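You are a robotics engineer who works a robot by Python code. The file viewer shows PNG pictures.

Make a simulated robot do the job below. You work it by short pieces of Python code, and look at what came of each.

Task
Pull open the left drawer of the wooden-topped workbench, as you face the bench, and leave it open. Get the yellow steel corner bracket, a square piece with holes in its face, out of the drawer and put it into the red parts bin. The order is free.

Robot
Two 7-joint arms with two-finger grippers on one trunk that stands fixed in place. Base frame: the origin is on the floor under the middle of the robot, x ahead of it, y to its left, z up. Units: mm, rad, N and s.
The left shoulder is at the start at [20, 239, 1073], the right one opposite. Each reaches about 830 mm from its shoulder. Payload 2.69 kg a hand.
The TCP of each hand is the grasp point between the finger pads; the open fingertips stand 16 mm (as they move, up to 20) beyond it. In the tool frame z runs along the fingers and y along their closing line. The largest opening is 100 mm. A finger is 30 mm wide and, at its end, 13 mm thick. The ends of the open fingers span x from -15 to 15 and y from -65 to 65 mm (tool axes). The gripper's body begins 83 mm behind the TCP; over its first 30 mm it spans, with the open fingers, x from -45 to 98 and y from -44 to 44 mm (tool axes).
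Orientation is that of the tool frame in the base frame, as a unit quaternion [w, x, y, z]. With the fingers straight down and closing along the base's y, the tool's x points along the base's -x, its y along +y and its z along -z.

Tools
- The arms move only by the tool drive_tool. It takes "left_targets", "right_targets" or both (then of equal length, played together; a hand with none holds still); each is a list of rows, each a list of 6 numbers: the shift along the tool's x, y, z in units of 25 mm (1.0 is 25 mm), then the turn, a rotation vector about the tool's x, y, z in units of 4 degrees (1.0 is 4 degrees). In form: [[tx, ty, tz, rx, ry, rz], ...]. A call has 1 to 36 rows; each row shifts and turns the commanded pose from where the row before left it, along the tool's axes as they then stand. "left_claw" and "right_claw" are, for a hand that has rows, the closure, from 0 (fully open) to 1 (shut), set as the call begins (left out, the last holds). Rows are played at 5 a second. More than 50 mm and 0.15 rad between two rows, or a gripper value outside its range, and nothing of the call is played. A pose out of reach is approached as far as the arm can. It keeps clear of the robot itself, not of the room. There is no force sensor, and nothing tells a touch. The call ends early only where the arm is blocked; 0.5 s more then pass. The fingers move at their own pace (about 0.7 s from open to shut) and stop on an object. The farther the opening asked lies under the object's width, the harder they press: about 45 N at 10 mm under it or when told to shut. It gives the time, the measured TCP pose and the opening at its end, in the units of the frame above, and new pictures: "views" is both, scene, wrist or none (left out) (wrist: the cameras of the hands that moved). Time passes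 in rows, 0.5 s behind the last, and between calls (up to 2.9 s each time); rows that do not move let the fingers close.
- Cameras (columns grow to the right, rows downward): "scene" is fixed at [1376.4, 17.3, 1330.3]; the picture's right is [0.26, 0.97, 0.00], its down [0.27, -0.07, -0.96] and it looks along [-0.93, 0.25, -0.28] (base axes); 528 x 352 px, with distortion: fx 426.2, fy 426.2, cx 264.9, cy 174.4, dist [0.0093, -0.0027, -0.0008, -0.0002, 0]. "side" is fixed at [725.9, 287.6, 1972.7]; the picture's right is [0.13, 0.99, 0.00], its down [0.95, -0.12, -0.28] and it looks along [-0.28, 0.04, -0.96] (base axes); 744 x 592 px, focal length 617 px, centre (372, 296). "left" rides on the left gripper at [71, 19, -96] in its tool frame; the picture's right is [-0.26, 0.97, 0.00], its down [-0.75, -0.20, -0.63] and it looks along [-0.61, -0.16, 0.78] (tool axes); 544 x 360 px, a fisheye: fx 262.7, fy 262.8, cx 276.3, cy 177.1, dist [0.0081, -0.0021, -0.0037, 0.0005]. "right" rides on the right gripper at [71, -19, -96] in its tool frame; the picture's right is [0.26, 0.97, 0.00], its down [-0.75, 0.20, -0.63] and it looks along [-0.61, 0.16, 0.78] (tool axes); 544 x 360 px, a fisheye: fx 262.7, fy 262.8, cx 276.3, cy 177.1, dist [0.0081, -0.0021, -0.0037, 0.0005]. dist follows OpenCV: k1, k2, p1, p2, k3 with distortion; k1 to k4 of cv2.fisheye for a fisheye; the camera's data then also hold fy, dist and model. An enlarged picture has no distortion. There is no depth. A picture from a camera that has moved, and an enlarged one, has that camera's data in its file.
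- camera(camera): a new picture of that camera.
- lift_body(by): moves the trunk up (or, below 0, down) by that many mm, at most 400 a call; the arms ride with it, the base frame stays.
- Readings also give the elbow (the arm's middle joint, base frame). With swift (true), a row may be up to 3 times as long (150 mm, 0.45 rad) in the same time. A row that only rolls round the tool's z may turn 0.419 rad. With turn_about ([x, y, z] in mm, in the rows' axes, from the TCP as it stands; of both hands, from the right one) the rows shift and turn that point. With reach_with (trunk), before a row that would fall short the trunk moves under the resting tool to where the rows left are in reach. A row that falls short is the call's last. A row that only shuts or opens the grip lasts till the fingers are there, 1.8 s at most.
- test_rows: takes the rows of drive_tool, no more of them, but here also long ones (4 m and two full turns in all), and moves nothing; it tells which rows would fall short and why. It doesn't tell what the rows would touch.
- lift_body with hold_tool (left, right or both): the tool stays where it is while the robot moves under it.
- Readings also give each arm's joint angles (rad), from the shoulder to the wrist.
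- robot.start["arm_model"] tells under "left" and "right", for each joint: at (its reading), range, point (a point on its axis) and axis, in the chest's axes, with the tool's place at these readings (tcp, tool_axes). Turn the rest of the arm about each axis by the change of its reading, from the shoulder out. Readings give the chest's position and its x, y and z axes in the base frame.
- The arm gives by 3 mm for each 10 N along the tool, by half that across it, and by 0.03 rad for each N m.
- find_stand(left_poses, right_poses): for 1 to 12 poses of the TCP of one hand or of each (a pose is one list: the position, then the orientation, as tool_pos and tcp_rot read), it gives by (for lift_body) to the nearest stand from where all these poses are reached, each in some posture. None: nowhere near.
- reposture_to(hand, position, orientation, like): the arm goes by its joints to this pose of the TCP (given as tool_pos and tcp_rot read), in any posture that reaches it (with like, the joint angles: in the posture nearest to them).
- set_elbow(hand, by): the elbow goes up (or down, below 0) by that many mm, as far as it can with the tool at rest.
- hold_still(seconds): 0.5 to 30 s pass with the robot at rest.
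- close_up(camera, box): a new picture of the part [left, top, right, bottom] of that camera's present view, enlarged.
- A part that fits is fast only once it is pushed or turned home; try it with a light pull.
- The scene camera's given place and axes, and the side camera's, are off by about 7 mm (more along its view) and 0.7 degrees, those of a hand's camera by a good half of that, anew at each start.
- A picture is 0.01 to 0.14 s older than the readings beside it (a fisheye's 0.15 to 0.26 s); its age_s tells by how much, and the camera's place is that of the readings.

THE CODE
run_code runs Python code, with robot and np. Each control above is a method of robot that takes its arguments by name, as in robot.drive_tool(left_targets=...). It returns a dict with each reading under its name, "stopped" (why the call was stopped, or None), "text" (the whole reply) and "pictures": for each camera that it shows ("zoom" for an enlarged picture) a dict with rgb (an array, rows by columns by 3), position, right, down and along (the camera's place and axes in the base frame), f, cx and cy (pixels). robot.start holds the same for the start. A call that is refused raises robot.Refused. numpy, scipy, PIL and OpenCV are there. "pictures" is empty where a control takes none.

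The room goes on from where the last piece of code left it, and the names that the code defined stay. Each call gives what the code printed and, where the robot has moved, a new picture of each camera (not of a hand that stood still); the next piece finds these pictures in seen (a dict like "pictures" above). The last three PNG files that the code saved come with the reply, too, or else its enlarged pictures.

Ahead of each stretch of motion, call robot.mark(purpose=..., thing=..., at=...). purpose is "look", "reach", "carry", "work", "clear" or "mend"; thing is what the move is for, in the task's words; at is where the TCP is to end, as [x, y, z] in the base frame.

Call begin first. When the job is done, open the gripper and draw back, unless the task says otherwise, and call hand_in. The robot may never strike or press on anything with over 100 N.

Request:
begin()

```text
The code runs in /workdir/runs/start0.
time_s: 0.0
left_tool_pos: [355.6, 477.8, 1274.0]
left_tcp_rot: [0.0, 0.0, 1.0, -0.001]
left_width: 100.0
left_joint angles: [2.932, 0.168, -0.632, 1.031, 0.002, -1.829, -0.651]
left_elbow: [107.2, 308.1, 1374.9]
right_tool_pos: [363.5, -1.9, 1260.6]
right_tcp_rot: [0.0, 0.0, 1.0, -0.001]
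right_width: 99.7
right_joint angles: [2.477, 0.08, 1.548, 1.073, 2.377, 1.997, -1.976]
right_elbow: [219.0, -233.1, 1325.7]
trunk travel left (down, up): [-300.0, 390.0]
chest position: [19.1, 0.9, 1073.6]
chest axes: [[0.9999, 0.0003, -0.0172], [-0.0003, 1.0, -0.0001], [0.0172, 0.0001, 0.9999]]
at 0 s; pictures: scene, right, left, side
```

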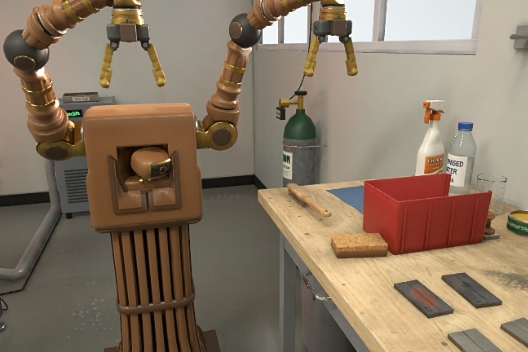

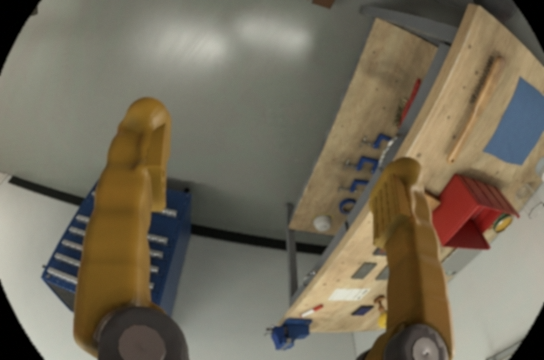

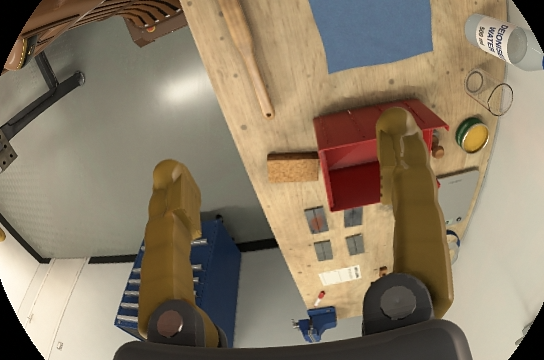

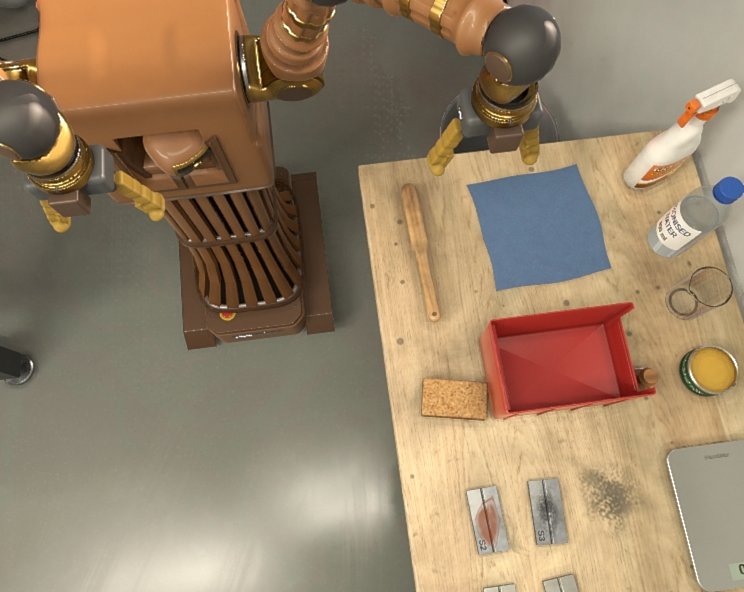

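```python
import json
from PIL import Image
print({k:(v if k not in('pictures',) else None) for k,v in robot.start.items()})
for k,p in robot.start['pictures'].items():
    print(k,{a:b for a,b in p.items() if a!='rgb'})
r=robot.close_up(camera='scene',box=[250,200,430,352])
Image.fromarray(r['pictures']['zoom']['rgb']).save('a.png')
print({a:b for a,b in r['pictures']['zoom'].items() if a!='rgb'}, r['pictures']['zoom']['rgb'].shape)
r=robot.close_up(camera='right',box=[270,20,470,340])
Image.fromarray(r['pictures']['zoom']['rgb']).save('b.png')
```

```text
{'stopped': None, 'text': 'time_s: 0.0\nleft_tool_pos: [355.6, 477.8, 1274.0]\nleft_tcp_rot: [0.0, 0.0, 1.0, -0.001]\nleft_width: 100.0\nleft_joint angles: [2.932, 0.168, -0.632, 1.031, 0.002, -1.829, -0.651]\nleft_elbow: [107.2, 308.1, 1374.9]\nright_tool_pos: [363.5, -1.9, 1260.6]\nright_tcp_rot: [0.0, 0.0, 1.0, -0.001]\nright_width: 99.7\nright_joint angles: [2.477, 0.08, 1.548, 1.073, 2.377, 1.997, -1.976]\nright_elbow: [219.0, -233.1, 1325.7]\ntrunk travel left (down, up): [-300.0, 390.0]\nchest position: [19.1, 0.9, 1073.6]\nchest axes: [[0.9999, 0.0003, -0.0172], [-0.0003, 1.0, -0.0001], [0.0172, 0.0001, 0.9999]]', 'time_s': 0.0, 'left_tool_pos': [355.6, 477.8, 1274.0], 'left_tcp_rot': [0.0, 0.0, 1.0, -0.001], 'left_width': 100.0, 'left_joint angles': [2.932, 0.168, -0.632, 1.031, 0.002, -1.829, -0.651], 'left_elbow': [107.2, 308.1, 1374.9], 'right_tool_pos': [363.5, -1.9, 1260.6], 'right_tcp_rot': [0.0, 0.0, 1.0, -0.001], 'right_width': 99.7, 'right_joint angles': [2.477, 0.08, 1.548, 1.073, 2.377, 1.997, -1.976], 'right_elbow': [219.0, -233.1, 1325.7], 'trunk travel left (down, up)': [-300.0, 390.0], 'chest position': [19.1, 0.9, 1073.6], 'chest axes': [[0.9999, 0.0003, -0.0172], [-0.0003, 1.0, -0.0001], [0.0172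, 0.0001, 0.9999]], 'pictures': None, 'arm_model': {'left': {'at': [2.93233, 0.1679, -0.63233, 1.03236, 0.00227, -1.8298, -0.65014], 'range': [[-1.15192, 2.96706], [-0.40143, 2.56563], [-2.56563, 2.56563], [0.03491, 2.51327], [-2.86234, 2.86234], [-2.00713, 2.00713], [-3.00197, 3.00197]], 'point': [[1.5, 169.7, 0.5], [1.5, 238.7, 0.5], [19.7, 254.9, 94.1], [85.0, 309.8, 305.1], [150.5, 361.0, 360.2], [304.3, 479.6, 417.1], [306.2, 479.5, 362.1]], 'axis': [[0.0, -1.0, -0.0001], [-0.9816, 0.0, 0.1908], [-0.1881, -0.167, -0.9678], [-0.6059, 0.7953, -0.0195], [-0.7601, -0.5859, -0.281], [0.6053, -0.7957, 0.0217], [-0.0337, 0.0016, 0.9994]], 'slides': [False, False, False, False, False, False, False], 'tcp': [311.2, 479.3, 212.2], 'tool_axes': [[-0.9994, -0.0005, -0.0337], [-0.0004, 1.0, -0.0016], [0.0337, -0.0016, -0.9994]]}, 'right': {'at': [2.47749, 0.07959, 1.54846, 1.07373, 2.37696, 1.99666, -1.97519], 'range': [[-1.15192, 2.96706], [-0.40143, 2.56563], [-2.56563, 2.56563], [0.03491, 2.51327], [-2.86234, 2.86234], [-2.00713, 2.00713], [-3.00197, 3.00197]], 'point': [[1.5, -169.9, 0.4], [1.5, -238.9, 0.4], [59.6, -246.6, 77.4], [197.2, -235.0, 258.4], [244.7, -171.3, 318.6], [314.3, -1.7, 404.3], [316.2, -1.8, 349.3]], 'axis': [[0.0, -1.0, -0.0001], [0.7979, 0.0, -0.6027], [0.6008, -0.0795, 0.7954], [-0.7967, 0.0223, 0.604], [0.3442, 0.8381, 0.4231], [-0.9188, 0.3934, -0.0317], [0.0336, -0.0022, -0.9994]], 'slides': [False, False, False, False, False, False, False], 'tcp': [321.2, -2.2, 199.4], 'tool_axes': [[-0.9994, 0.0, -0.0336], [0.0001, 1.0, -0.0022], [0.0336, -0.0022, -0.9994]]}}}
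scene {'position': array([1376.4,   17.3, 1330.3]), 'right': array([0.2587, 0.966 , 0.    ]), 'down': array([ 0.2737, -0.0733, -0.959 ]), 'along': array([-0.9264,  0.2481, -0.2834]), 'f': 426.2, 'cx': 264.9, 'cy': 174.4, 'fy': 426.2, 'dist': array([ 0.0093, -0.0027, -0.0008, -0.0002,  0.    ]), 'model': 'radial', 'age_s': 0.029}
right {'position': array([ 294.2,  -21.2, 1357.1]), 'right': array([-0.2586,  0.966 , -0.001 ]), 'down': array([0.7509, 0.2016, 0.6288]), 'along': array([ 0.6076,  0.1618, -0.7776]), 'f': 262.7, 'cx': 276.3, 'cy': 177.1, 'fy': 262.8, 'dist': array([ 0.0081, -0.0021, -0.0037,  0.0005]), 'model': 'fisheye', 'age_s': 0.166}
left {'position': array([ 284.6,  498.2, 1369.3]), 'right': array([ 0.2582,  0.9661, -0.0013]), 'down': array([ 0.7505, -0.1997,  0.63  ]), 'along': array([ 0.6084, -0.1636, -0.7766]), 'f': 262.7, 'cx': 276.3, 'cy': 177.1, 'fy': 262.8, 'dist': array([ 0.0081, -0.0021, -0.0037,  0.0005]), 'model': 'fisheye', 'age_s': 0.221}
side {'position': array([ 725.9,  287.6, 1972.7]), 'right': array([0.1279, 0.9918, 0.    ]), 'down': array([ 0.9529, -0.1228, -0.2774]), 'along': array([-0.2752,  0.0355, -0.9607]), 'f': 617.3, 'cx': 372.0, 'cy': 296.0, 'age_s': 0.035}
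{'position': array([1376.4,   17.3, 1330.3]), 'right': array([0.2587, 0.966 , 0.    ]), 'down': array([ 0.2737, -0.0733, -0.959 ]), 'along': array([-0.9264,  0.2481, -0.2834]), 'f': 993.6, 'cx': 89.0, 'cy': -59.7, 'age_s': 0.029} (354, 528, 3)
at 0 s; pictures: a.png, b.png
```

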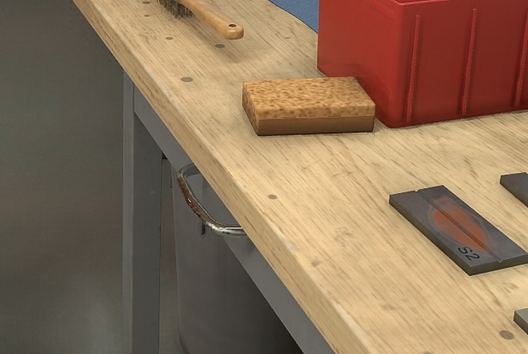

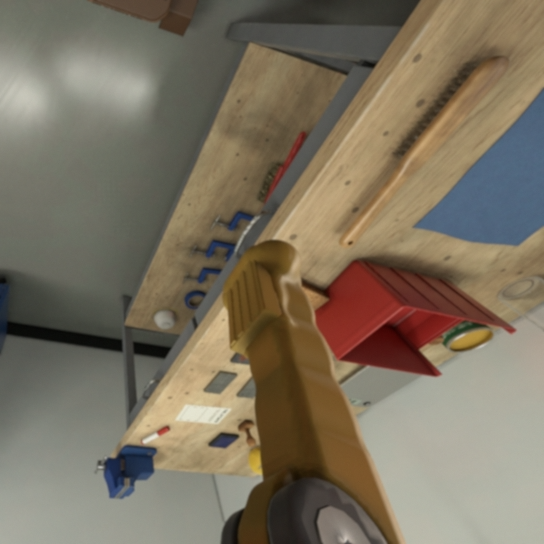

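```python
import cv2
from scipy.spatial.transform import Rotation as R
def meta(p): return {a:b for a,b in p.items() if a!='rgb'}
def ray(p,u,v):
    m=p.get('model',None)
    K=np.array([[p['f'],0,p['cx']],[0,p.get('fy',p['f']),p['cy']],[0,0,1.]])
    pt=np.array([[[u,v]]],float)
    if m=='fisheye':
        x,y=(u-p['cx'])/p['f'],(v-p['cy'])/p['fy']
        td=np.hypot(x,y); k=p['dist']; th=td
        for _ in range(20):
            th=td/(1+k[0]*th**2+k[1]*th**4+k[2]*th**6+k[3]*th**8)
        s=np.sin(th)/td if td>1e-9 else 1
        d=np.array([x*s,y*s,np.cos(th)])
    elif m=='radial':
        x,y=cv2.undistortPoints(pt,K,np.array(p['dist']))[0,0]; d=np.array([x,y,1])
    else:
        d=np.array([(u-p['cx'])/p['f'],(v-p['cy'])/p.get('fy',p['f']),1])
    w=d[0]*np.array(p['right'])+d[1]*np.array(p['down'])+d[2]*np.array(p['along'])
    return np.array(p['position'],float),w/np.linalg.norm(w)
def proj(p,X):
    d=np.array(X,float)-p['position']
    c=np.array([d@p['right'],d@p['down'],d@p['along']])
    m=p.get('model',None)
    if m=='fisheye':
        r=np.hypot(c[0],c[1]); th=np.arctan2(r,c[2]);k=p['dist']
        td=th*(1+k[0]*th**2+k[1]*th**4+k[2]*th**6+k[3]*th**8)
        return np.array([p['cx']+p['f']*td*c[0]/r,p['cy']+p['fy']*td*c[1]/r])
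    x,y=c[:2]/c[2]
    if m=='radial':
        k1,k2,p1,p2,k3=p['dist'];r2=x*x+y*y;g=1+k1*r2+k2*r2**2+k3*r2**3
        x,y=x*g+2*p1*x*y+p2*(r2+2*x*x),y*g+p1*(r2+2*y*y)+2*p2*x*y
    return np.array([p['cx']+p['f']*x,p['cy']+p.get('fy',p['f'])*y])
def onz(p,u,v,z):
    o,d=ray(p,u,v); return o+d*(z-o[2])/d[2]
def tri(*obs):
    A=np.zeros((3,3));b=np.zeros(3);rs=[]
    for p,u,v in obs:
        o,d=ray(p,u,v);M=np.eye(3)-np.outer(d,d);A+=M;b+=M@o;rs.append((o,M))
    X=np.linalg.solve(A,b)
    return X.round(1),[round(float(np.linalg.norm(M@(X-o))),1) for o,M in rs]
Z={}
def zoom(name,cam,box,save=True):
    r=robot.close_up(camera=cam,box=box); p=r['pictures']['zoom']; Z[name]=p
    if save: Image.fromarray(p['rgb']).save(name+'.png')
    print(name,p['rgb'].shape,p['f'],p['cx'],p['cy'])
    return p
P0=robot.start['pictures']
zoom('h_scene','scene',[285,258,375,318])
zoom('h_right','right',[345,110,435,200])
zoom('h2_right','right',[270,240,360,330])
```

```text
h_scene (354, 528, 3) 2501.6 -118.1 -489.6
h_right (544, 544, 3) 1242.7 -333.3 395.6
h2_right (544, 544, 3) 1239.9 56.8 -302.7
at 0 s; pictures: h_scene.png, h_right.png, h2_right.png
```

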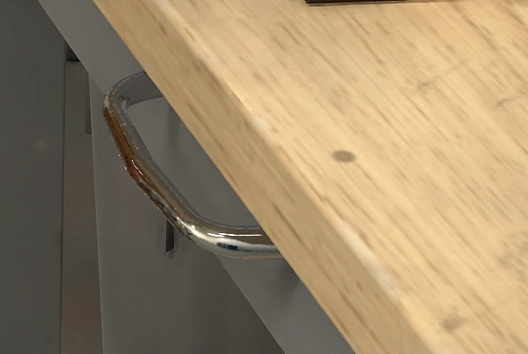

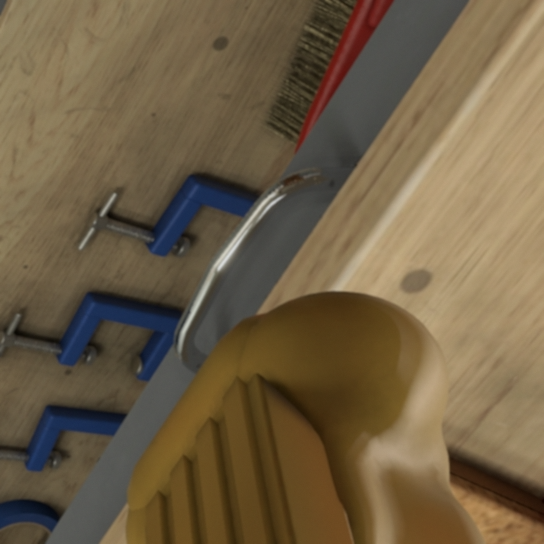

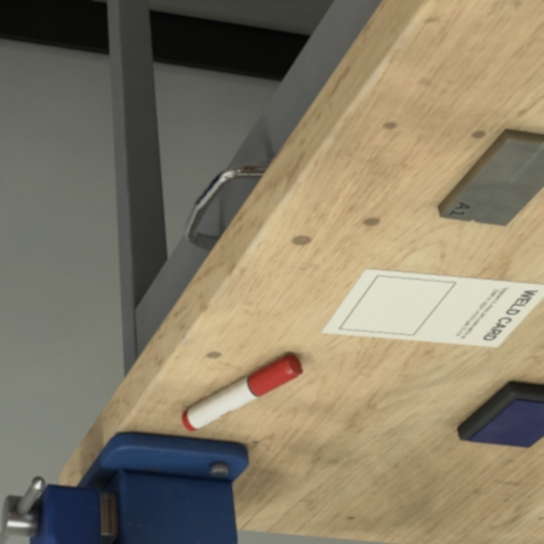

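```python
zoom('s1','side',[340,140,560,360])
zoom('c1','scene',[250,160,400,260])
zoom('l1','left',[170,0,350,190])
```

```text
s1 (592, 744, 3) 1661.1 162.1 419.8
c1 (354, 528, 3) 1501.5 52.4 51.5
l1 (544, 544, 3) 600.5 322.9 512.5
at 0 s; pictures: s1.png, c1.png, l1.png
```

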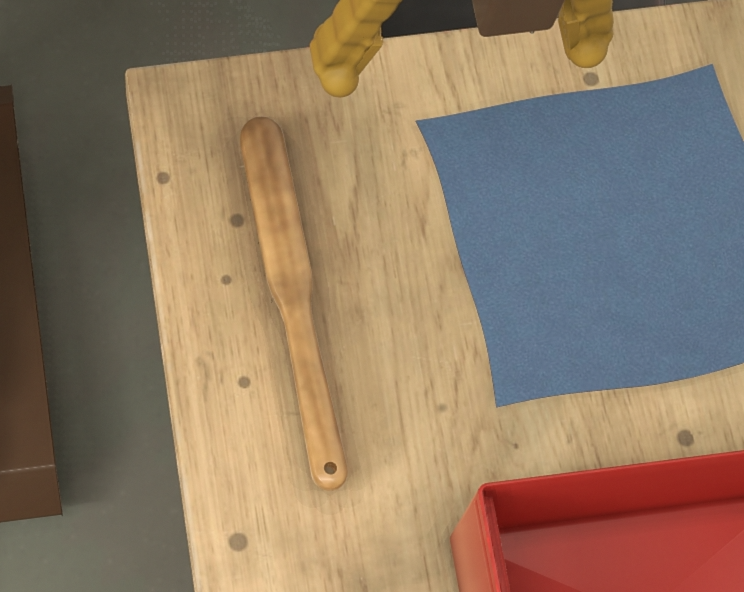

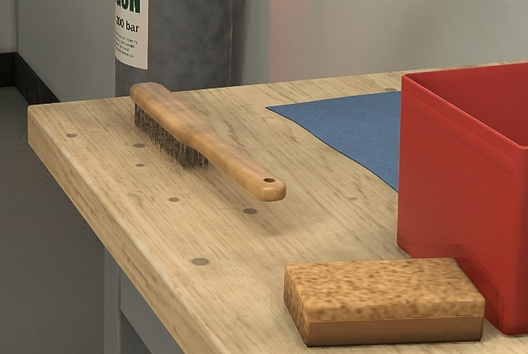

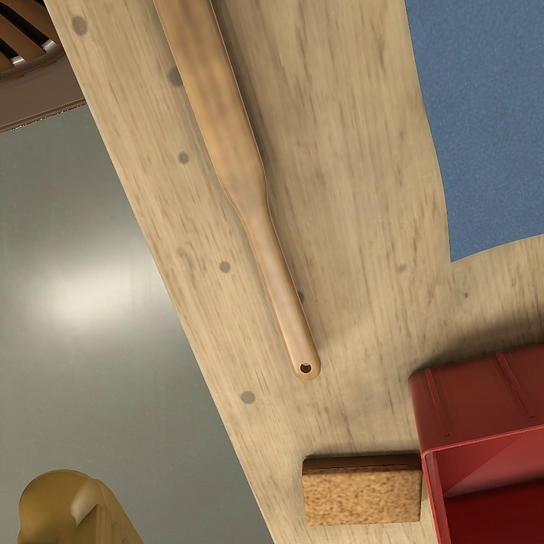

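```python
zoom('s2','side',[390,270,670,490])
zoom('c2','scene',[320,150,510,275])
zoom('r1','right',[400,0,540,170])
```

```text
s2 (592, 744, 3) 1640.3 -47.8 72.8
c2 (354, 528, 3) 1187.9 -153.7 70.8
r1 (544, 544, 3) 257.2 -7.7 551.3
at 0 s; pictures: s2.png, c2.png, r1.png
```

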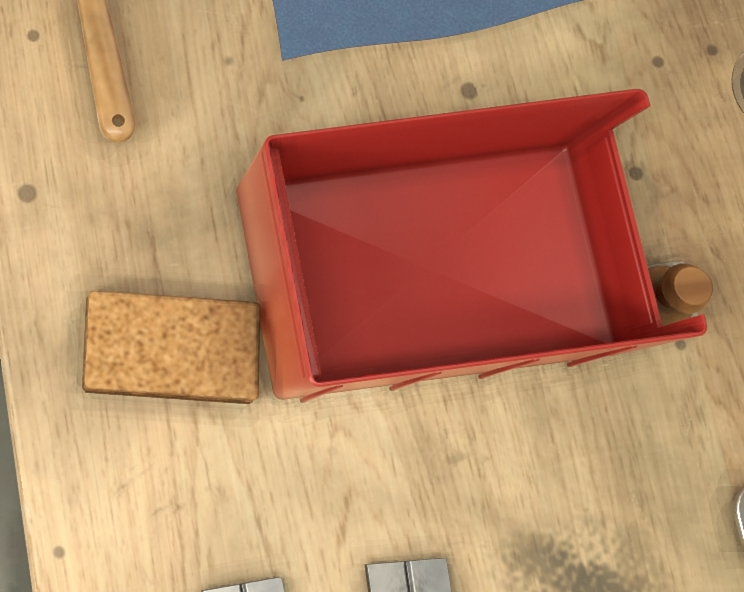

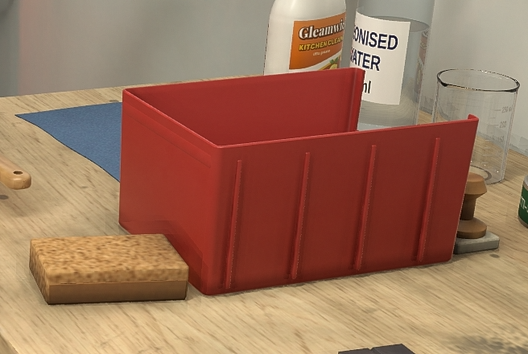

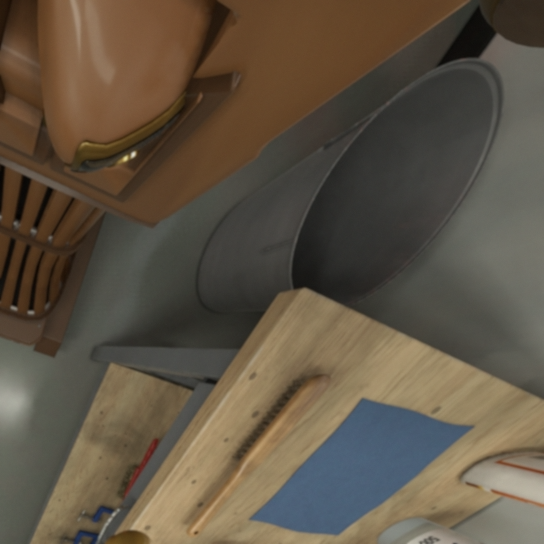

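```python
zoom('r2','right',[400,20,510,190])
s1,c1,l1,s2,c2,r1=[Z[k] for k in['s1','c1','l1','s2','c2','r1']]
print('knot big',tri((s1,238,541.5),(c1,200.5,261.5),(l1,248,398)), tri((s1,238,541.5),(c1,200.5,261.5),(l1,248,398),(Z['h_right'],416,281)))
print('knot2',tri((s1,244,382),(c1,173.5,199.5),(l1,225,267)))
print('knot3',tri((s1,226,280),(c1,140,165.5),(l1,183,158)))
print('knot0',tri((s1,163,178),(c1,71,135.5),(l1,80,25)))
print('cloth corner',tri((s1,416,121),(c1,266,107),(r1,363,399)))
print('bench corner',tri((s1,126,70),(c1,29,106),(r1,303,289)))
print('bin rim -x -y',tri((s2,269,138),(c2,124,90),(l1,424,453)))
print('bin rim +x -y',tri((s2,313,384),(c2,219,147)))
print('bin rim +x +y',tri((s2,704,330),(c2,477,120)))
print('bin rim -x +y',tri((s2,644,92),(c2,360,69)))
hs,hr=Z['h_scene'],Z['h_right']
print('handle near x corner',tri((hs,115,100),(hr,287,185)))
print('handle far x corner',tri((hs,207,236),(hr,184,335)))
print('handle mid',tri((hs,143,172),(hr,224,258)))
```

```text
r2 (544, 544, 3) 500.7 -235.0 509.8
knot big (array([506.8, 363.8, 906.1]), [2.9, 10.0, 7.4]) (array([504.3, 365.3, 906.6]), [4.7, 10.5, 7.0, 5.8])
knot2 (array([399. , 383.1, 906.3]), [2.9, 10.6, 8.0])
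knot3 (array([325. , 381.1, 906.1]), [2.9, 10.6, 7.9])
knot0 (array([243.9, 348. , 905.1]), [2.8, 11.5, 8.8])
cloth corner (array([219. , 528.2, 910.8]), [9.1, 6.6, 6.9])
bench corner (array([151.3, 330.6, 906.2]), [8.9, 6.5, 6.7])
bin rim -x -y (array([ 516.2,  500.2, 1030.9]), [4.6, 9.5, 5.7])
bin rim +x -y (array([ 661.5,  496.2, 1032.1]), [5.9, 5.9])
bin rim +x +y (array([ 659.8,  723.2, 1032.9]), [5.7, 5.7])
bin rim -x +y (array([ 518.9,  723.9, 1033.9]), [4.7, 4.7])
handle near x corner (array([511.6, 352.3, 807.1]), [4.6, 4.6])
handle far x corner (array([610. , 352.8, 803.7]), [4.3, 4.3])
handle mid (array([559.9, 346.9, 803.1]), [5.2, 5.2])
at 0 s; pictures: r2.png
```

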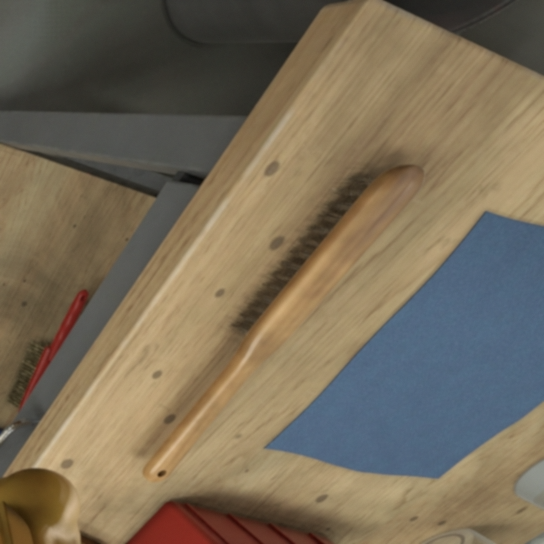

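```python
zoom('fs','side',[400,70,570,200])
zoom('fc','scene',[290,10,380,90])
zoom('fc2','scene',[85,20,185,100])
for nm,t in (('L',[355.6,477.8,1274.0]),('R',[363.5,-1.9,1260.6])):
    for s in(-1,1):
        X=np.array(t)+[0,s*56.5,-16]
        print(nm,s,'fs',proj(Z['fs'],X).round(),'fc',proj(Z['fc'],X).round(),'fc2',proj(Z['fc2'],X).round())
```

```text
fs (592, 744, 3) 2701.6 -122.5 1000.6
fc (354, 528, 3) 1891.9 -46.9 728.1
fc2 (354, 528, 3) 1890.0 838.6 682.9
L -1 fs [168. 418.] fc [177. 303.] fc2 [1062.  258.]
L 1 fs [546. 374.] fc [360. 299.] fc2 [1245.  255.]
R -1 fs [-1460.   654.] fc [-719.  348.] fc2 [167. 303.]
R 1 fs [-1070.   609.] fc [-487.  343.] fc2 [399. 298.]
at 0 s; pictures: fs.png, fc.png, fc2.png
```

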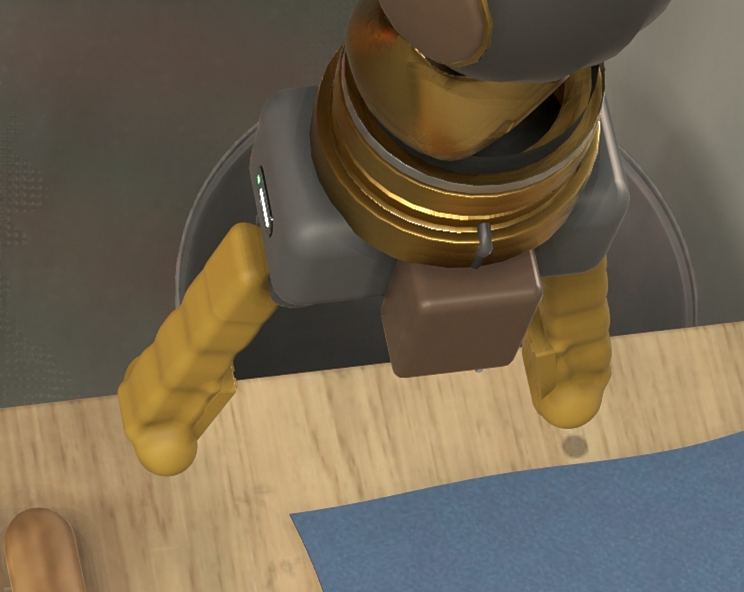

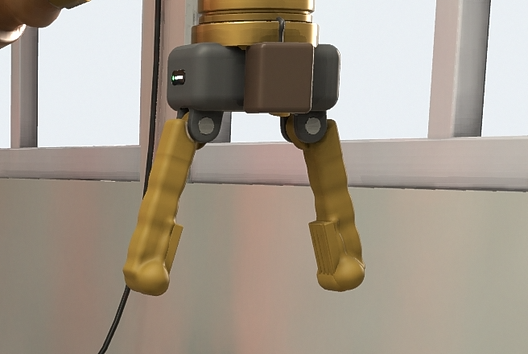

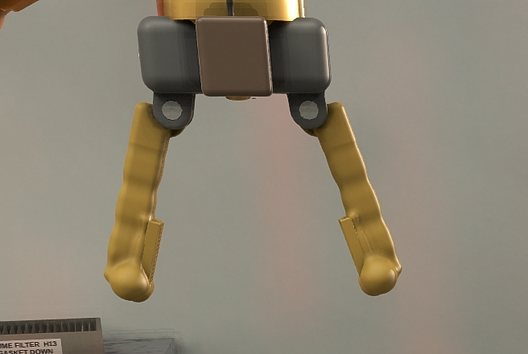

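```python
zoom('s3','side',[390,420,620,592])
zoom('c3','scene',[330,240,528,352])
zoom('l3','left',[260,140,390,290])
```

```text
s3 (592, 744, 3) 1996.8 -58.2 -365.5
c3 (354, 528, 3) 1140.4 -174.1 -125.2
l3 (544, 544, 3) 847.5 90.3 128.2
at 0 s; pictures: s3.png, c3.png, l3.png
```

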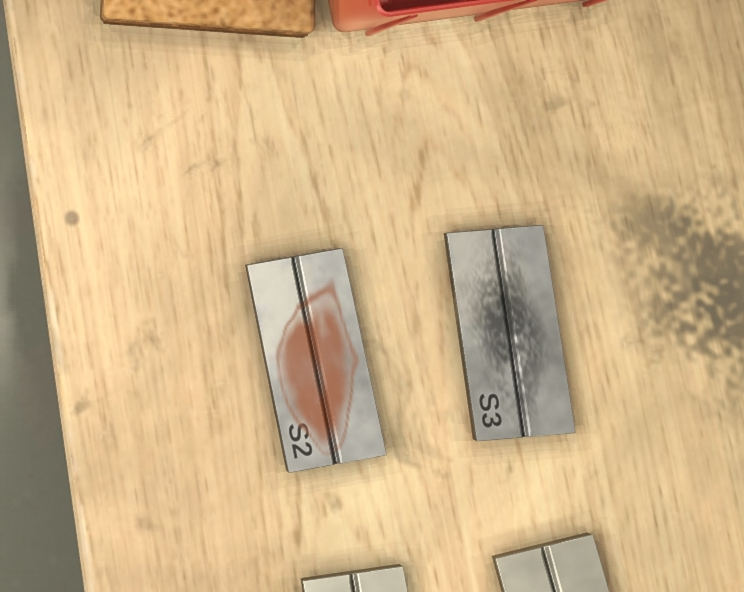

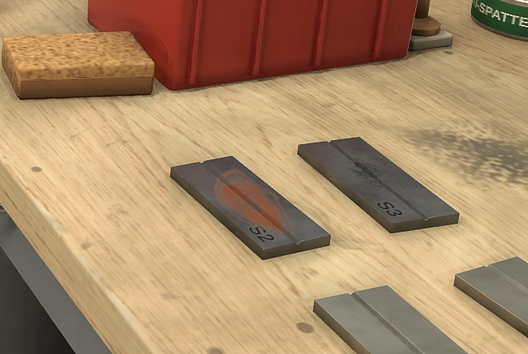

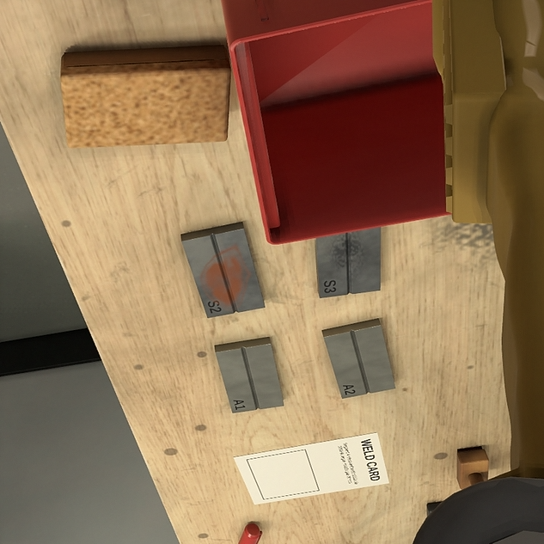

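```python
from scipy.optimize import least_squares
camof={'s':'side','c':'scene','l':'left','r':'right'}
def cam_of(n):
    if n in('h_scene','fc','fc2'):return 'scene'
    if n in('h_right','h2_right'):return 'right'
    if n=='fs':return 'side'
    return camof[n[0]]
def corr(p,e):
    A=np.array([p['right'],p['down'],p['along']]).T
    A2=A@R.from_rotvec(e[3:]).as_matrix()
    q=dict(p);q['position']=np.array(p['position'])+A@e[:3];q['right'],q['down'],q['along']=A2.T
    return q
OBS={
 'kb':[('s1',238,541.5),('c1',200.5,261.5),('l1',248,398),('h_right',416,281),('r2',67,464)],
 'k2':[('s1',244,382),('c1',173.5,199.5),('l1',225,267),('r2',157,374)],
 'k3':[('s1',226,280),('c1',140,165.5),('l1',183,158),('r2',220,293)],
 'k4':[('s1',237,220),('c1',139,145.5),('r2',277,243.5)],
 'k0':[('s1',163,178),('c1',71,135.5),('l1',80,25),('r2',271,169)],
 'k5':[('s3',72,218),('c3',36,169),('l3',66,223.5),('h_scene',344,156)],
 'k6':[('s1',685,438),('r2',322,498)],
 'k7':[('c3',305,327),('l3',201.5,354.5),('h2_right',478,134)],
 'k8':[('l3',138,367),('h2_right',390,125.5),('c3',216,351)],
 'k9':[('l3',170,451.5),('h2_right',301,240.5)],
 'k10':[('l3',200.5,428),('h2_right',371.5,221.5)],
 'k11':[('l3',203,536),('h2_right',213.5,355)],
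 'cl1':[('s1',416,121),('c1',266,107),('r2',486,211)],
 'cl2':[('s1',497,407),('l1',451,263),('r2',266,447)],
 'hole':[('s1',330,468),('c1',269,180.5),('l1',305.5,368),('r2',161,473.5)],
 'S2a':[('s3',247,264.5),('c3',171,167),('l3',181,236)],
 'S2b':[('s3',386,455),('c3',330,235),('l3',265,308)],
 'S3b':[('s3',575,432),('c3',459,211),('l3',380,290)],
 'bin1':[('s2',269,138),('c2',124,90),('l3',232,42)],
 'bin2':[('s2',313,384),('c2',219,147),('l3',271,242)],
 'bin3':[('s2',704,330),('c2',477,120)],
 'bin4':[('s2',644,92),('c2',360,69)],
}
flat=['kb','k2','k3','k4','k0','k5','k6','k7','k8','k9','k10','k11']
# fingertip midpoints as control (mid of both finger ends)
CTRL=[('fs',(167+569)/2,(448+400)/2,[355.6,477.8,1274-8]),('fc',(151+343)/2,(278+274)/2,[355.6,477.8,1274-8]),('fc2',(131+379)/2,(281+275)/2,[363.5,-1.9,1260.6-8])]
names=list(OBS);cams=['scene','side','left','right']
X0=np.array([tri(*[(Z[n],u,v) for n,u,v in OBS[k]])[0] for k in names])
sig={'scene':[6,6,9,.009,.009,.009],'side':[6,6,9,.009,.009,.009],'left':[3,3,4,.005,.005,.005],'right':[3,3,4,.005,.005,.005]}
def res(x):
    E={c:x[6*i:6*i+6] for i,c in enumerate(cams)};zb=x[24];X=x[25:].reshape(-1,3);r=[]
    for c in cams:r+=list(E[c]/sig[c])
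    for k,Xi in zip(names,X):
        for n,u,v in OBS[k]:
            r+=list((proj(corr(Z[n],E[cam_of(n)]),Xi)-[u,v])/(1.0 if k[0]=='k' else 2))
        if k in flat:r.append((Xi[2]-zb)/.3)
    for n,u,v,Xc in CTRL:
        r+=list((proj(corr(Z[n],E[cam_of(n)]),Xc)-[u,v])/8)
    return np.array(r)
s=least_squares(res,np.r_[np.zeros(24),905,X0.ravel()],x_scale='jac')
E={c:s.x[6*i:6*i+6] for i,c in enumerate(cams)}
print('cost',s.cost,len(s.fun),'zb',s.x[24])
for c in cams:print(c,E[c][:3].round(1),np.degrees(E[c][3:]).round(2))
for k,Xi in zip(names,s.x[25:].reshape(-1,3)):print(k,Xi.round(1))
def C(n):return corr(Z[n],E[cam_of(n)])
hs,hr=C('h_scene'),C('h_right')
print('handle near x corner',tri((hs,115,100),(hr,287,185)))
print('handle far x corner',tri((hs,207,236),(hr,184,335)))
print('handle mid',tri((hs,143,172),(hr,224,258)))
zb=s.x[24]
print('edge',onz(C('s1'),126,70,zb),onz(C('s1'),195,590,zb),onz(C('s3'),84,590,zb))
```

```text
cost 17.640473310263665 176 zb 904.3331867958319
scene [ 7.1 -1.   3.1] [-0.11  0.24  0.18]
side [-3.6 -4.7 -2.9] [0.19 0.17 0.11]
left [ -3.4  -2.9 -10.1] [ 0.1  -0.15 -0.13]
right [-0.1 -1.1  6.6] [ 0.24 -0.05  0.27]
kb [501.1 366.6 904.4]
k2 [392.1 386.5 904.3]
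k3 [317.3 384.9 904.4]
k4 [274.3 398.8 904.4]
k0 [235.7 351.8 904.3]
k5 [730.9 353.4 904.2]
k6 [469.2 674.1 904.3]
k7 [924.1 426.  904.3]
k8 [928.4 366.3 904.4]
k9 [1078.8  365.6  904.4]
k10 [1042.5  403.8  904.3]
k11 [1267.6  365.9  904.3]
cl1 [215.6 535.4 905.6]
cl2 [431.9 552.4 906.7]
hole [469.1 429.  944.4]
S2a [764.1 438.5 910.1]
S2b [862.5 490.5 912.3]
S3b [864.  585.9 913.2]
bin1 [ 511.7  504.1 1028. ]
bin2 [ 657.3  503.6 1027.7]
bin3 [ 656.4  732.7 1027.7]
bin4 [ 513.3  734.3 1028. ]
handle near x corner (array([514.1, 358. , 802.9]), [1.0, 1.0])
handle far x corner (array([612.3, 357.9, 799.5]), [1.5, 1.5])
handle mid (array([562.3, 352.3, 798.9]), [0.5, 0.5])
edge [148.77220519 336.37273722 904.3331868 ] [528.76180725 334.15775076 904.3331868 ] [904.8343794  333.43312705 904.3331868 ]
at 0 s; pictures: none, as the robot has not moved
```

```python
def ony(p,u,v,y):
    o,d=ray(p,u,v); return o+d*(y-o[1])/d[1]
print('top lower corner',ony(C('c1'),28,146,336),ony(C('c1'),29,106,336))
print('handle foot',onz(hr,338,183,800),onz(hr,215,368,800))
for y in(380,385,390):
    print(y,'front: lower left',ony(C('r2'),165,181,y),'lower edge',ony(hr,297,150,y),ony(hr,50,540,y), ony(hs,283,354,y),ony(hs,40,5,y))
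AM=robot.start['arm_model']
chestP=np.array(robot.start['chest position']);chestA=np.array(robot.start['chest axes']).T
def fk(h,q,dz=0,full=False):
    m=AM[h];Rm=np.eye(3);t=np.zeros(3);pts=[];axs=[]
    for i in range(7):
        p=np.array(m['point'][i]);a=np.array(m['axis'][i]);a=a/np.linalg.norm(a)
        pts.append(Rm@p+t);axs.append(Rm@a)
        Ri=R.from_rotvec(a*(q[i]-m['at'][i])).as_matrix()
        t=Rm@(p-Ri@p)+t;Rm=Rm@Ri
    P=chestA@(Rm@np.array(m['tcp'])+t)+chestP+[0,0,dz];A=chestA@Rm@np.array(m['tool_axes']).T
    if full:return P,A,np.array([chestA@x+chestP+[0,0,dz] for x in pts]),np.array([chestA@x for x in axs])
    return P,A
for h in('left','right'):
    P,A,pts,_=fk(h,robot.start[h+'_joint angles'],full=True);print(h,P.round(1),A.round(3),pts.round())
```

```text
top lower corner [150.60611222 336.         866.34473427] [155.16981812 336.         905.56390468]
handle foot [507.56580332 382.89273576 800.        ] [627.73001988 384.11593448 800.        ]
380 front: lower left [250.36509449 380.         757.693437  ] lower edge [511.11197711 380.         759.79796442] [807.99135784 380.         762.96988077] [638.87407599 380.         763.00928326] [357.55090614 380.         764.47639919]
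385 front: lower left [249.77761995 385.         750.28274336] lower edge [513.78009812 385.         752.41354718] [814.36621229 385.         755.62506698] [628.50471999 385.         755.01844401] [343.21937154 385.         756.50622292]
390 front: lower left [249.19014541 390.         742.87204972] lower edge [516.44821913 390.         745.02912995] [820.74106675 390.         748.2802532 ] [618.13536399 390.         747.02760475] [328.88783694 390.         748.53604664]
left [ 334.1  480.5 1280.6] [[-1.     0.     0.018]
 [ 0.     1.    -0.   ]
 [-0.018 -0.    -1.   ]] [[  21.  171. 1074.]
 [  21.  240. 1074.]
 [  40.  256. 1167.]
 [ 109.  311. 1377.]
 [ 176.  362. 1431.]
 [ 330.  481. 1486.]
 [ 331.  480. 1431.]]
right [ 344.    -1.5 1267.4] [[-1.     0.     0.016]
 [-0.     1.    -0.002]
 [-0.016 -0.002 -1.   ]] [[ 2.100e+01 -1.690e+02  1.074e+03]
 [ 2.100e+01 -2.380e+02  1.074e+03]
 [ 8.000e+01 -2.460e+02  1.150e+03]
 [ 2.210e+02 -2.340e+02  1.329e+03]
 [ 2.700e+02 -1.710e+02  1.388e+03]
 [ 3.410e+02 -1.000e+00  1.472e+03]
 [ 3.420e+02 -1.000e+00  1.417e+03]]
at 0 s; pictures: none, as the robot has not moved
```

```python
r=robot.camera(camera='side');print(r['text'])
chestA=R.from_rotvec([0,0.0337,0]).as_matrix();chestP=np.array([37.3,-0.8,1072.5])
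for h in('left','right'):
    P,A,pts,_=fk(h,robot.start[h+'_joint angles'],full=True);print(h,P.round(1))
def quat(A):
    x,y,z,w=R.from_matrix(A).as_quat();return [w,x,y,z]
def mat(q):return R.from_quat([q[1],q[2],q[3],q[0]]).as_matrix()
def hframe(yaw,pitch,cam=1):
    y,p=np.radians([yaw,pitch])
    z=np.array([np.sin(y)*np.cos(p),np.cos(y)*np.cos(p),-np.sin(p)])
    # closing line stays square to the bar (base x)
    ty=np.cross(z,[1,0,0])*cam;ty/=np.linalg.norm(ty)
    return np.array([np.cross(ty,z),ty,z]).T
def ik(h,P,A,q0,dz=0,w=0.02):
    rg=np.array(AM[h]['range'])
    def f(q):
        p,a=fk(h,q,dz);return np.r_[(p-P)/100,R.from_matrix(a@A.T).as_rotvec()*2,w*(q-q0)]
    s=least_squares(f,np.clip(q0,rg[:,0]+.03,rg[:,1]-.03),bounds=(rg[:,0]+.02,rg[:,1]-.02))
    p,a=fk(h,s.x,dz);return s.x,np.linalg.norm(p-P),np.linalg.norm(R.from_matrix(a@A.T).as_rotvec())
H=np.array([562,353,800.])
for h in('left','right'):
  for yaw in(20,35,50):
    for cam in(1,-1):
        A=hframe(yaw,15,cam)
        poses=[list(H+[0,dy,0])+quat(A) for dy in(-60,0,-150,-300)]
        try:
            r=robot.find_stand(**{h+'_poses':[[float(v) for v in p] for p in poses]})
            print(h,yaw,cam,r['text'][:200])
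        except Exception as e:print(h,yaw,cam,e)
```

```text
taken
left [ 355.8  478.7 1274.3]
right [ 365.4   -3.3 1260.9]
left 20 1 by: None
left 20 -1 by: None
left 35 1 by: -200.0
left 35 -1 by: None
left 50 1 by: -200.0
left 50 -1 by: None
right 20 1 by: None
right 20 -1 by: None
right 35 1 by: None
right 35 -1 by: None
right 50 1 by: None
right 50 -1 by: None
at 0 s; pictures: scene, side
```

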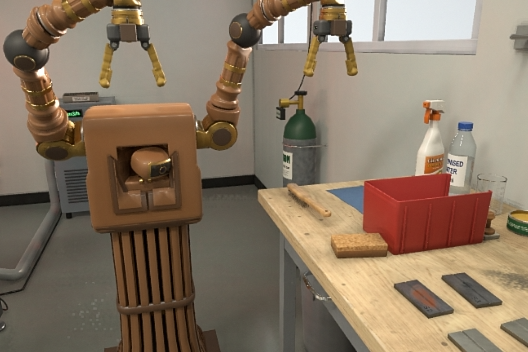

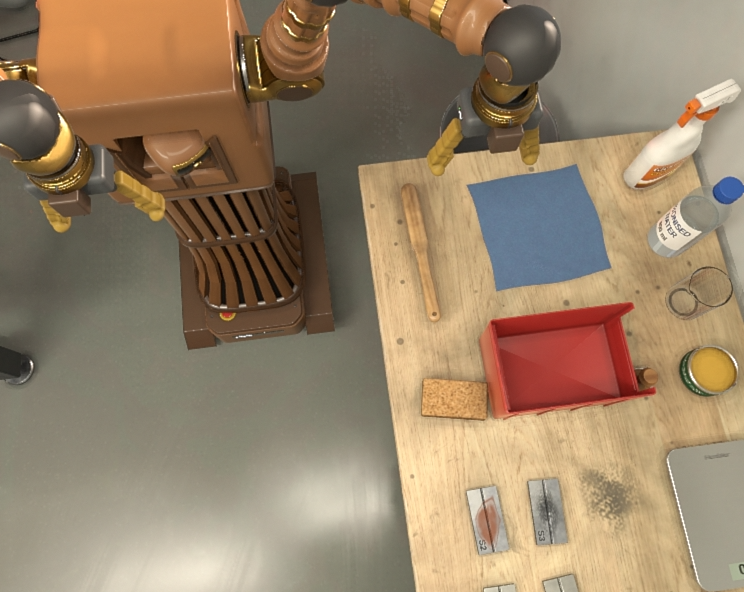

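```python
def fs(h,poses):
    try:
        r=robot.find_stand(**{h+'_poses':[[float(v) for v in list(P)+quat(A)] for P,A in poses]});return r['by']
    except Exception as e:return str(e)
for h in('right','left'):
  for x in(540,562):
    for yaw in(30,40,50,60):
      for cam in(1,-1):
        A=hframe(yaw,10,cam)
        print(h,x,yaw,cam,[fs(h,[(np.array([x,353+dy,800]),A)]) for dy in(0,-100,-200,-280)])
```

```text
right 540 30 1 [None, -200.0, -100.0, 0.0]
right 540 30 -1 [None, -200.0, -100.0, 0.0]
right 540 40 1 [None, -200.0, -100.0, 0.0]
right 540 40 -1 [None, -200.0, -100.0, 0.0]
right 540 50 1 [None, -200.0, -100.0, 0.0]
right 540 50 -1 [None, -200.0, -100.0, 0.0]
right 540 60 1 [None, -200.0, -100.0, 0.0]
right 540 60 -1 [None, -200.0, -100.0, 0.0]
right 562 30 1 [None, -200.0, -200.0, -100.0]
right 562 30 -1 [None, -200.0, -200.0, -100.0]
right 562 40 1 [None, -200.0, -100.0, 0.0]
right 562 40 -1 [None, -200.0, -100.0, 0.0]
right 562 50 1 [None, -200.0, -100.0, 0.0]
right 562 50 -1 [None, -200.0, -100.0, 0.0]
right 562 60 1 [None, -200.0, -100.0, 0.0]
right 562 60 -1 [None, -200.0, -100.0, 0.0]
left 540 30 1 [0.0, -100.0, -200.0, -200.0]
left 540 30 -1 [100.0, None, None, None]
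left 540 40 1 [0.0, 0.0, -100.0, -200.0]
left 540 40 -1 [0.0, None, None, None]
left 540 50 1 [0.0, 0.0, 0.0, -100.0]
left 540 50 -1 [0.0, 100.0, None, None]
left 540 60 1 [0.0, 0.0, 0.0, 0.0]
left 540 60 -1 [0.0, 0.0, None, None]
left 562 30 1 [-100.0, -100.0, -200.0, -200.0]
left 562 30 -1 [100.0, None, None, None]
left 562 40 1 [0.0, 0.0, -100.0, -200.0]
left 562 40 -1 [0.0, 100.0, None, None]
left 562 50 1 [0.0, 0.0, 0.0, -200.0]
left 562 50 -1 [0.0, 100.0, None, None]
left 562 60 1 [0.0, 0.0, 0.0, -100.0]
left 562 60 -1 [0.0, 0.0, None, None]
at 0 s; pictures: scene, side
```

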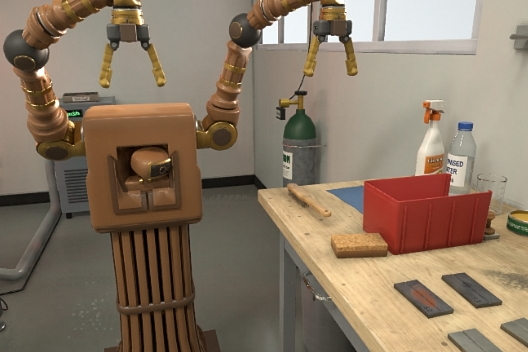

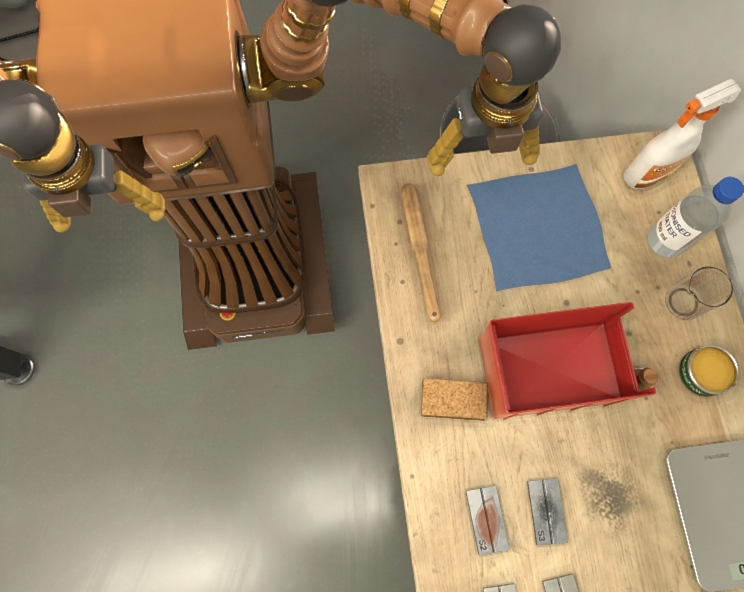

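```python
np.set_printoptions(suppress=True,linewidth=160)
qL=np.array(robot.start['left_joint angles'])
def ik_el(h,P,A,q0,el,dz=0):
    rg=np.array(AM[h]['range'])
    def f(q):
        p,a,pts,_=fk(h,q,dz,True);return np.r_[(p-P)/10,R.from_matrix(a@A.T).as_rotvec()*20,(pts[3]-el)/1000]
    s=least_squares(f,np.clip(q0,rg[:,0]+.03,rg[:,1]-.03),bounds=(rg[:,0]+.02,rg[:,1]-.02))
    p,a,pts,_=fk(h,s.x,dz,True);return s.x,np.linalg.norm(p-P),np.linalg.norm(R.from_matrix(a@A.T).as_rotvec()),pts
rng=np.random.default_rng(0)
rgL=np.array(AM['left']['range'])
for dz in(0,-100):
 for yaw in(45,):
  A=hframe(yaw,12,1)
  for dy in(0,-150,-280):
    P=np.array([555,353+dy,800.]);sol=[]
    for t in range(14):
        q,e,ea,pts=ik_el('left',P,A,rng.uniform(rgL[:,0],rgL[:,1]),np.array([250,300,1200+dz]),dz)
        if e<2 and ea<.02 and not any(np.abs(q-s).max()<.1 for s in sol):
            sol.append(q);print(dz,yaw,dy,q.round(2),'elbow',pts[3].round(),'wrist',pts[5].round())
```

```text
0 45 0 [1.84 0.18 0.25 1.76 0.7  1.49 1.51] elbow [ 354.  289. 1125.] wrist [413. 211. 843.]
0 45 0 [ 1.84  0.18  0.25  1.76 -2.44 -1.49 -1.64] elbow [ 354.  289. 1125.] wrist [413. 211. 843.]
0 45 0 [ 0.88  0.77  1.77  1.76  2.84 -1.73 -2.7 ] elbow [235. 441. 914.] wrist [413. 211. 843.]
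0 45 -150 [ 1.72 -0.    0.57  1.6   0.85  1.72  1.32] elbow [ 362.  221. 1090.] wrist [413.  61. 843.]
0 45 -150 [ 1.    0.38  1.62  1.6  -0.25  1.99  0.47] elbow [298. 331. 903.] wrist [413.  61. 843.]
0 45 -150 [ 0.37  0.02  2.55  1.62  2.05 -1.5   2.98] elbow [174. 229. 779.] wrist [412.  62. 846.]
0 45 -150 [ 1.72 -0.    0.57  1.61 -2.29 -1.72 -1.82] elbow [ 362.  221. 1090.] wrist [413.  61. 843.]
0 45 -150 [ 0.96  0.38  1.67  1.6   2.84 -1.98 -2.71] elbow [293. 330. 894.] wrist [413.  61. 843.]
0 45 -280 [ 0.9  -0.02  1.77  1.26 -0.48  1.99  0.34] elbow [290. 202. 872.] wrist [413. -69. 843.]
0 45 -280 [ 1.58 -0.26  0.72  1.26 -2.23 -1.81 -2.  ] elbow [ 346.  137. 1049.] wrist [413. -69. 843.]
0 45 -280 [ 1.58 -0.26  0.72  1.26  0.91  1.81  1.14] elbow [ 346.  137. 1049.] wrist [413. -69. 843.]
0 45 -280 [ 0.9  -0.02  1.77  1.26  2.67 -1.99 -2.8 ] elbow [290. 202. 872.] wrist [413. -69. 843.]
-100 45 0 [2.13 0.25 0.28 1.95 0.75 1.47 1.38] elbow [ 323.  309. 1111.] wrist [413. 211. 843.]
-100 45 0 [ 2.13  0.25  0.28  1.95 -2.39 -1.47 -1.76] elbow [ 323.  309. 1111.] wrist [413. 211. 843.]
-100 45 0 [ 0.87  0.79  2.04  1.95  2.84 -1.81 -2.98] elbow [233. 449. 823.] wrist [412. 211. 838.]
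-100 45 -150 [ 0.83  0.33  2.09  1.79 -0.59  1.99 -0.05] elbow [277. 317. 768.] wrist [413.  61. 843.]
-100 45 -150 [1.94 0.1  0.69 1.79 0.89 1.77 1.2 ] elbow [ 349.  252. 1064.] wrist [413.  61. 843.]
-100 45 -150 [ 0.73  0.26  2.23  1.79  2.42 -1.91  2.98] elbow [259. 298. 744.] wrist [413.  61. 843.]
-100 45 -150 [ 1.94  0.1   0.69  1.79 -2.25 -1.77 -1.94] elbow [ 349.  252. 1064.] wrist [413.  61. 843.]
-100 45 -280 [ 1.79 -0.16  0.88  1.46  0.94  1.9   1.05] elbow [ 351.  164. 1019.] wrist [413. -69. 843.]
-100 45 -280 [ 1.8  -0.16  0.88  1.46 -2.2  -1.9  -2.09] elbow [ 351.  164. 1020.] wrist [413. -69. 843.]
-100 45 -280 [ 0.83 -0.08  2.11  1.46 -0.8   1.99 -0.08] elbow [280. 187. 763.] wrist [413. -69. 843.]
at 0 s; pictures: none, as the robot has not moved
```

```python
from scipy.spatial.transform import Slerp
from scipy.interpolate import CubicSpline
def rows_from(poses,P,A):
    rows=[]
    for P2,A2 in poses:
        rows.append([float(v) for v in np.r_[A.T@(P2-P)/25,np.degrees(R.from_matrix(A.T@A2).as_rotvec())/4]]);P,A=P2,A2
    return rows
def ease(n,a=0.25):
    t=(np.arange(n)+.5)/n;v=np.minimum(1,np.minimum(t,1-t)/a+.15);s=np.cumsum(v);return s/s[-1]
def bez(pts,s):
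    pts=[np.array(p,float) for p in pts]
    while len(pts)>1:pts=[a*(1-s)+b*s for a,b in zip(pts,pts[1:])]
    return pts[0]
def rint(A,B,s):return A@R.from_rotvec(R.from_matrix(A.T@B).as_rotvec()*s).as_matrix()
def curve(pts,A,B,n,r0=0,r1=1,a=.25):
    ss=np.linspace(0,1,400);pp=np.array([bez(pts,s) for s in ss]);L=np.r_[0,np.cumsum(np.linalg.norm(np.diff(pp,axis=0),axis=1))]
    out=[]
    for s in ease(n,a):
        P=bez(pts,np.interp(s*L[-1],L,ss)) if L[-1]>0 else pp[0]
        out.append((P,rint(A,B,np.clip((s-r0)/(r1-r0),0,1))))
    return out
def simpath(poses,q,dz=0,show=2):
    for i,(P,A) in enumerate(poses):
        q0=q;q,e,ea=ik('left',P,A,q,dz,w=.02);pts=fk('left',q,dz,True)[2]
        if i%show==0 or i==len(poses)-1:print(i,P.round(),q.round(2),'el',pts[3].round(),'wr',pts[5].round(),round(e,1),'dq',np.abs(q-q0).max().round(2))
    return q
PL=np.array(robot.start['left_tool_pos']);AL=mat(robot.start['left_tcp_rot'])
AH=hframe(45,10,1);H=np.array([558,353,800.])
pre=H-90*AH[:,2]
path=curve([PL,[470,300,1200],pre+[0,-30,200],pre],AL,AH,28,0,.92)
rows=rows_from(path,PL,AL);print(np.abs(np.linalg.norm(np.array(rows)[:,:3],axis=1)*25).max(),np.linalg.norm(np.array(rows)[:,3:],axis=1).max()*4)
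q=simpath(path,qL)
print(robot.test_rows(left_targets=rows)['text'])
ext=[(H,AH)]+[(H-[0,d,0],AH) for d in(100,150,200,240,280,320)]
print(robot.test_rows(left_targets=rows_from(path+ext,PL,AL))['text'])
```

```text
24.59664840346867 7.258937843862997
0 [ 358.  473. 1272.] [ 2.94  0.16 -0.63  1.06  0.02 -1.81 -0.62] el [ 130.  306. 1376.] wr [ 355.  476. 1477.] 0.0 dq 0.03
2 [ 369.  457. 1264.] [ 2.95  0.1  -0.68  1.15  0.14 -1.73 -0.56] el [ 128.  288. 1380.] wr [ 352.  465. 1469.] 0.0 dq 0.08
4 [ 387.  430. 1249.] [ 2.95 -0.02 -0.77  1.31  0.35 -1.6  -0.48] el [ 127.  252. 1384.] wr [ 346.  445. 1450.] 0.0 dq 0.11
6 [ 409.  396. 1225.] [ 2.95 -0.17 -0.83  1.54  0.6  -1.41 -0.4 ] el [ 126.  206. 1383.] wr [ 337.  415. 1415.] 0.0 dq 0.13
8 [ 429.  364. 1193.] [ 2.95 -0.31 -0.84  1.78  0.85 -1.2  -0.35] el [ 124.  161. 1376.] wr [ 326.  381. 1370.] 0.0 dq 0.13
10 [ 447.  337. 1156.] [ 2.95 -0.38 -0.76  1.98  1.11 -0.99 -0.33] el [ 124.  137. 1369.] wr [ 323.  354. 1315.] 5.9 dq 0.12
12 [ 462.  315. 1115.] [ 2.95 -0.38 -0.61  2.17  1.48 -0.72 -0.45] el [ 126.  134. 1367.] wr [ 321.  327. 1248.] 14.9 dq 0.23
14 [ 474.  299. 1070.] [ 2.95 -0.38 -0.38  2.35  2.3  -0.51 -0.94] el [ 129.  128. 1364.] wr [ 310.  278. 1178.] 8.2 dq 0.47
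16 [ 482.  288. 1023.] [ 2.84 -0.38 -0.27  2.42  2.84 -0.6  -1.19] el [ 159.  125. 1351.] wr [ 309.  256. 1128.] 7.3 dq 0.09
18 [488. 283. 974.] [ 2.67 -0.38 -0.34  2.4   2.84 -0.74 -0.98] el [ 205.  127. 1328.] wr [ 316.  270. 1090.] 24.2 dq 0.11
20 [492. 281. 925.] [ 2.52 -0.38 -0.39  2.36  2.84 -0.8  -0.74] el [ 243.  128. 1299.] wr [ 328.  281. 1057.] 39.7 dq 0.12
22 [494. 283. 878.] [ 2.39 -0.38 -0.42  2.27  2.84 -0.72 -0.47] el [ 269.  129. 1272.] wr [ 348.  285. 1030.] 52.3 dq 0.14
24 [495. 287. 842.] [ 2.29 -0.38 -0.44  2.2   2.84 -0.66 -0.33] el [ 288.  130. 1248.] wr [ 364.  287. 1006.] 56.6 dq 0.05
26 [495. 290. 821.] [ 2.22 -0.38 -0.46  2.16  2.84 -0.66 -0.3 ] el [ 300.  130. 1231.] wr [369. 291. 988.] 57.1 dq 0.03
27 [495. 290. 816.] [ 2.2  -0.38 -0.46  2.15  2.84 -0.66 -0.29] el [ 303.  130. 1226.] wr [371. 291. 984.] 57.2 dq 0.02
left hand would fall short: row 13, 14, 15, 16, 17, 18, 19, 20, 21, 22 (row 13: the arm would meet the robot's body; short by 24.0 mm and 0.122 rad; another posture of the arm reaches the last pose; with reach_with the robot looks for a place from which the rows are in reach)
left hand would fall short: row 13, 14, 15, 16, 17, 18, 19, 20, 21, 22, 23, 24, 25, 26, 27, 28, 29, 30, 31, 32, 33, 34, 35 (row 13: the arm would meet the robot's body; short by 24.0 mm and 0.122 rad; the last pose is in reach with the trunk moved by -50.0 mm; with reach_with the robot looks for a place from which the rows are in reach)
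at 0 s; pictures: scene, side
```

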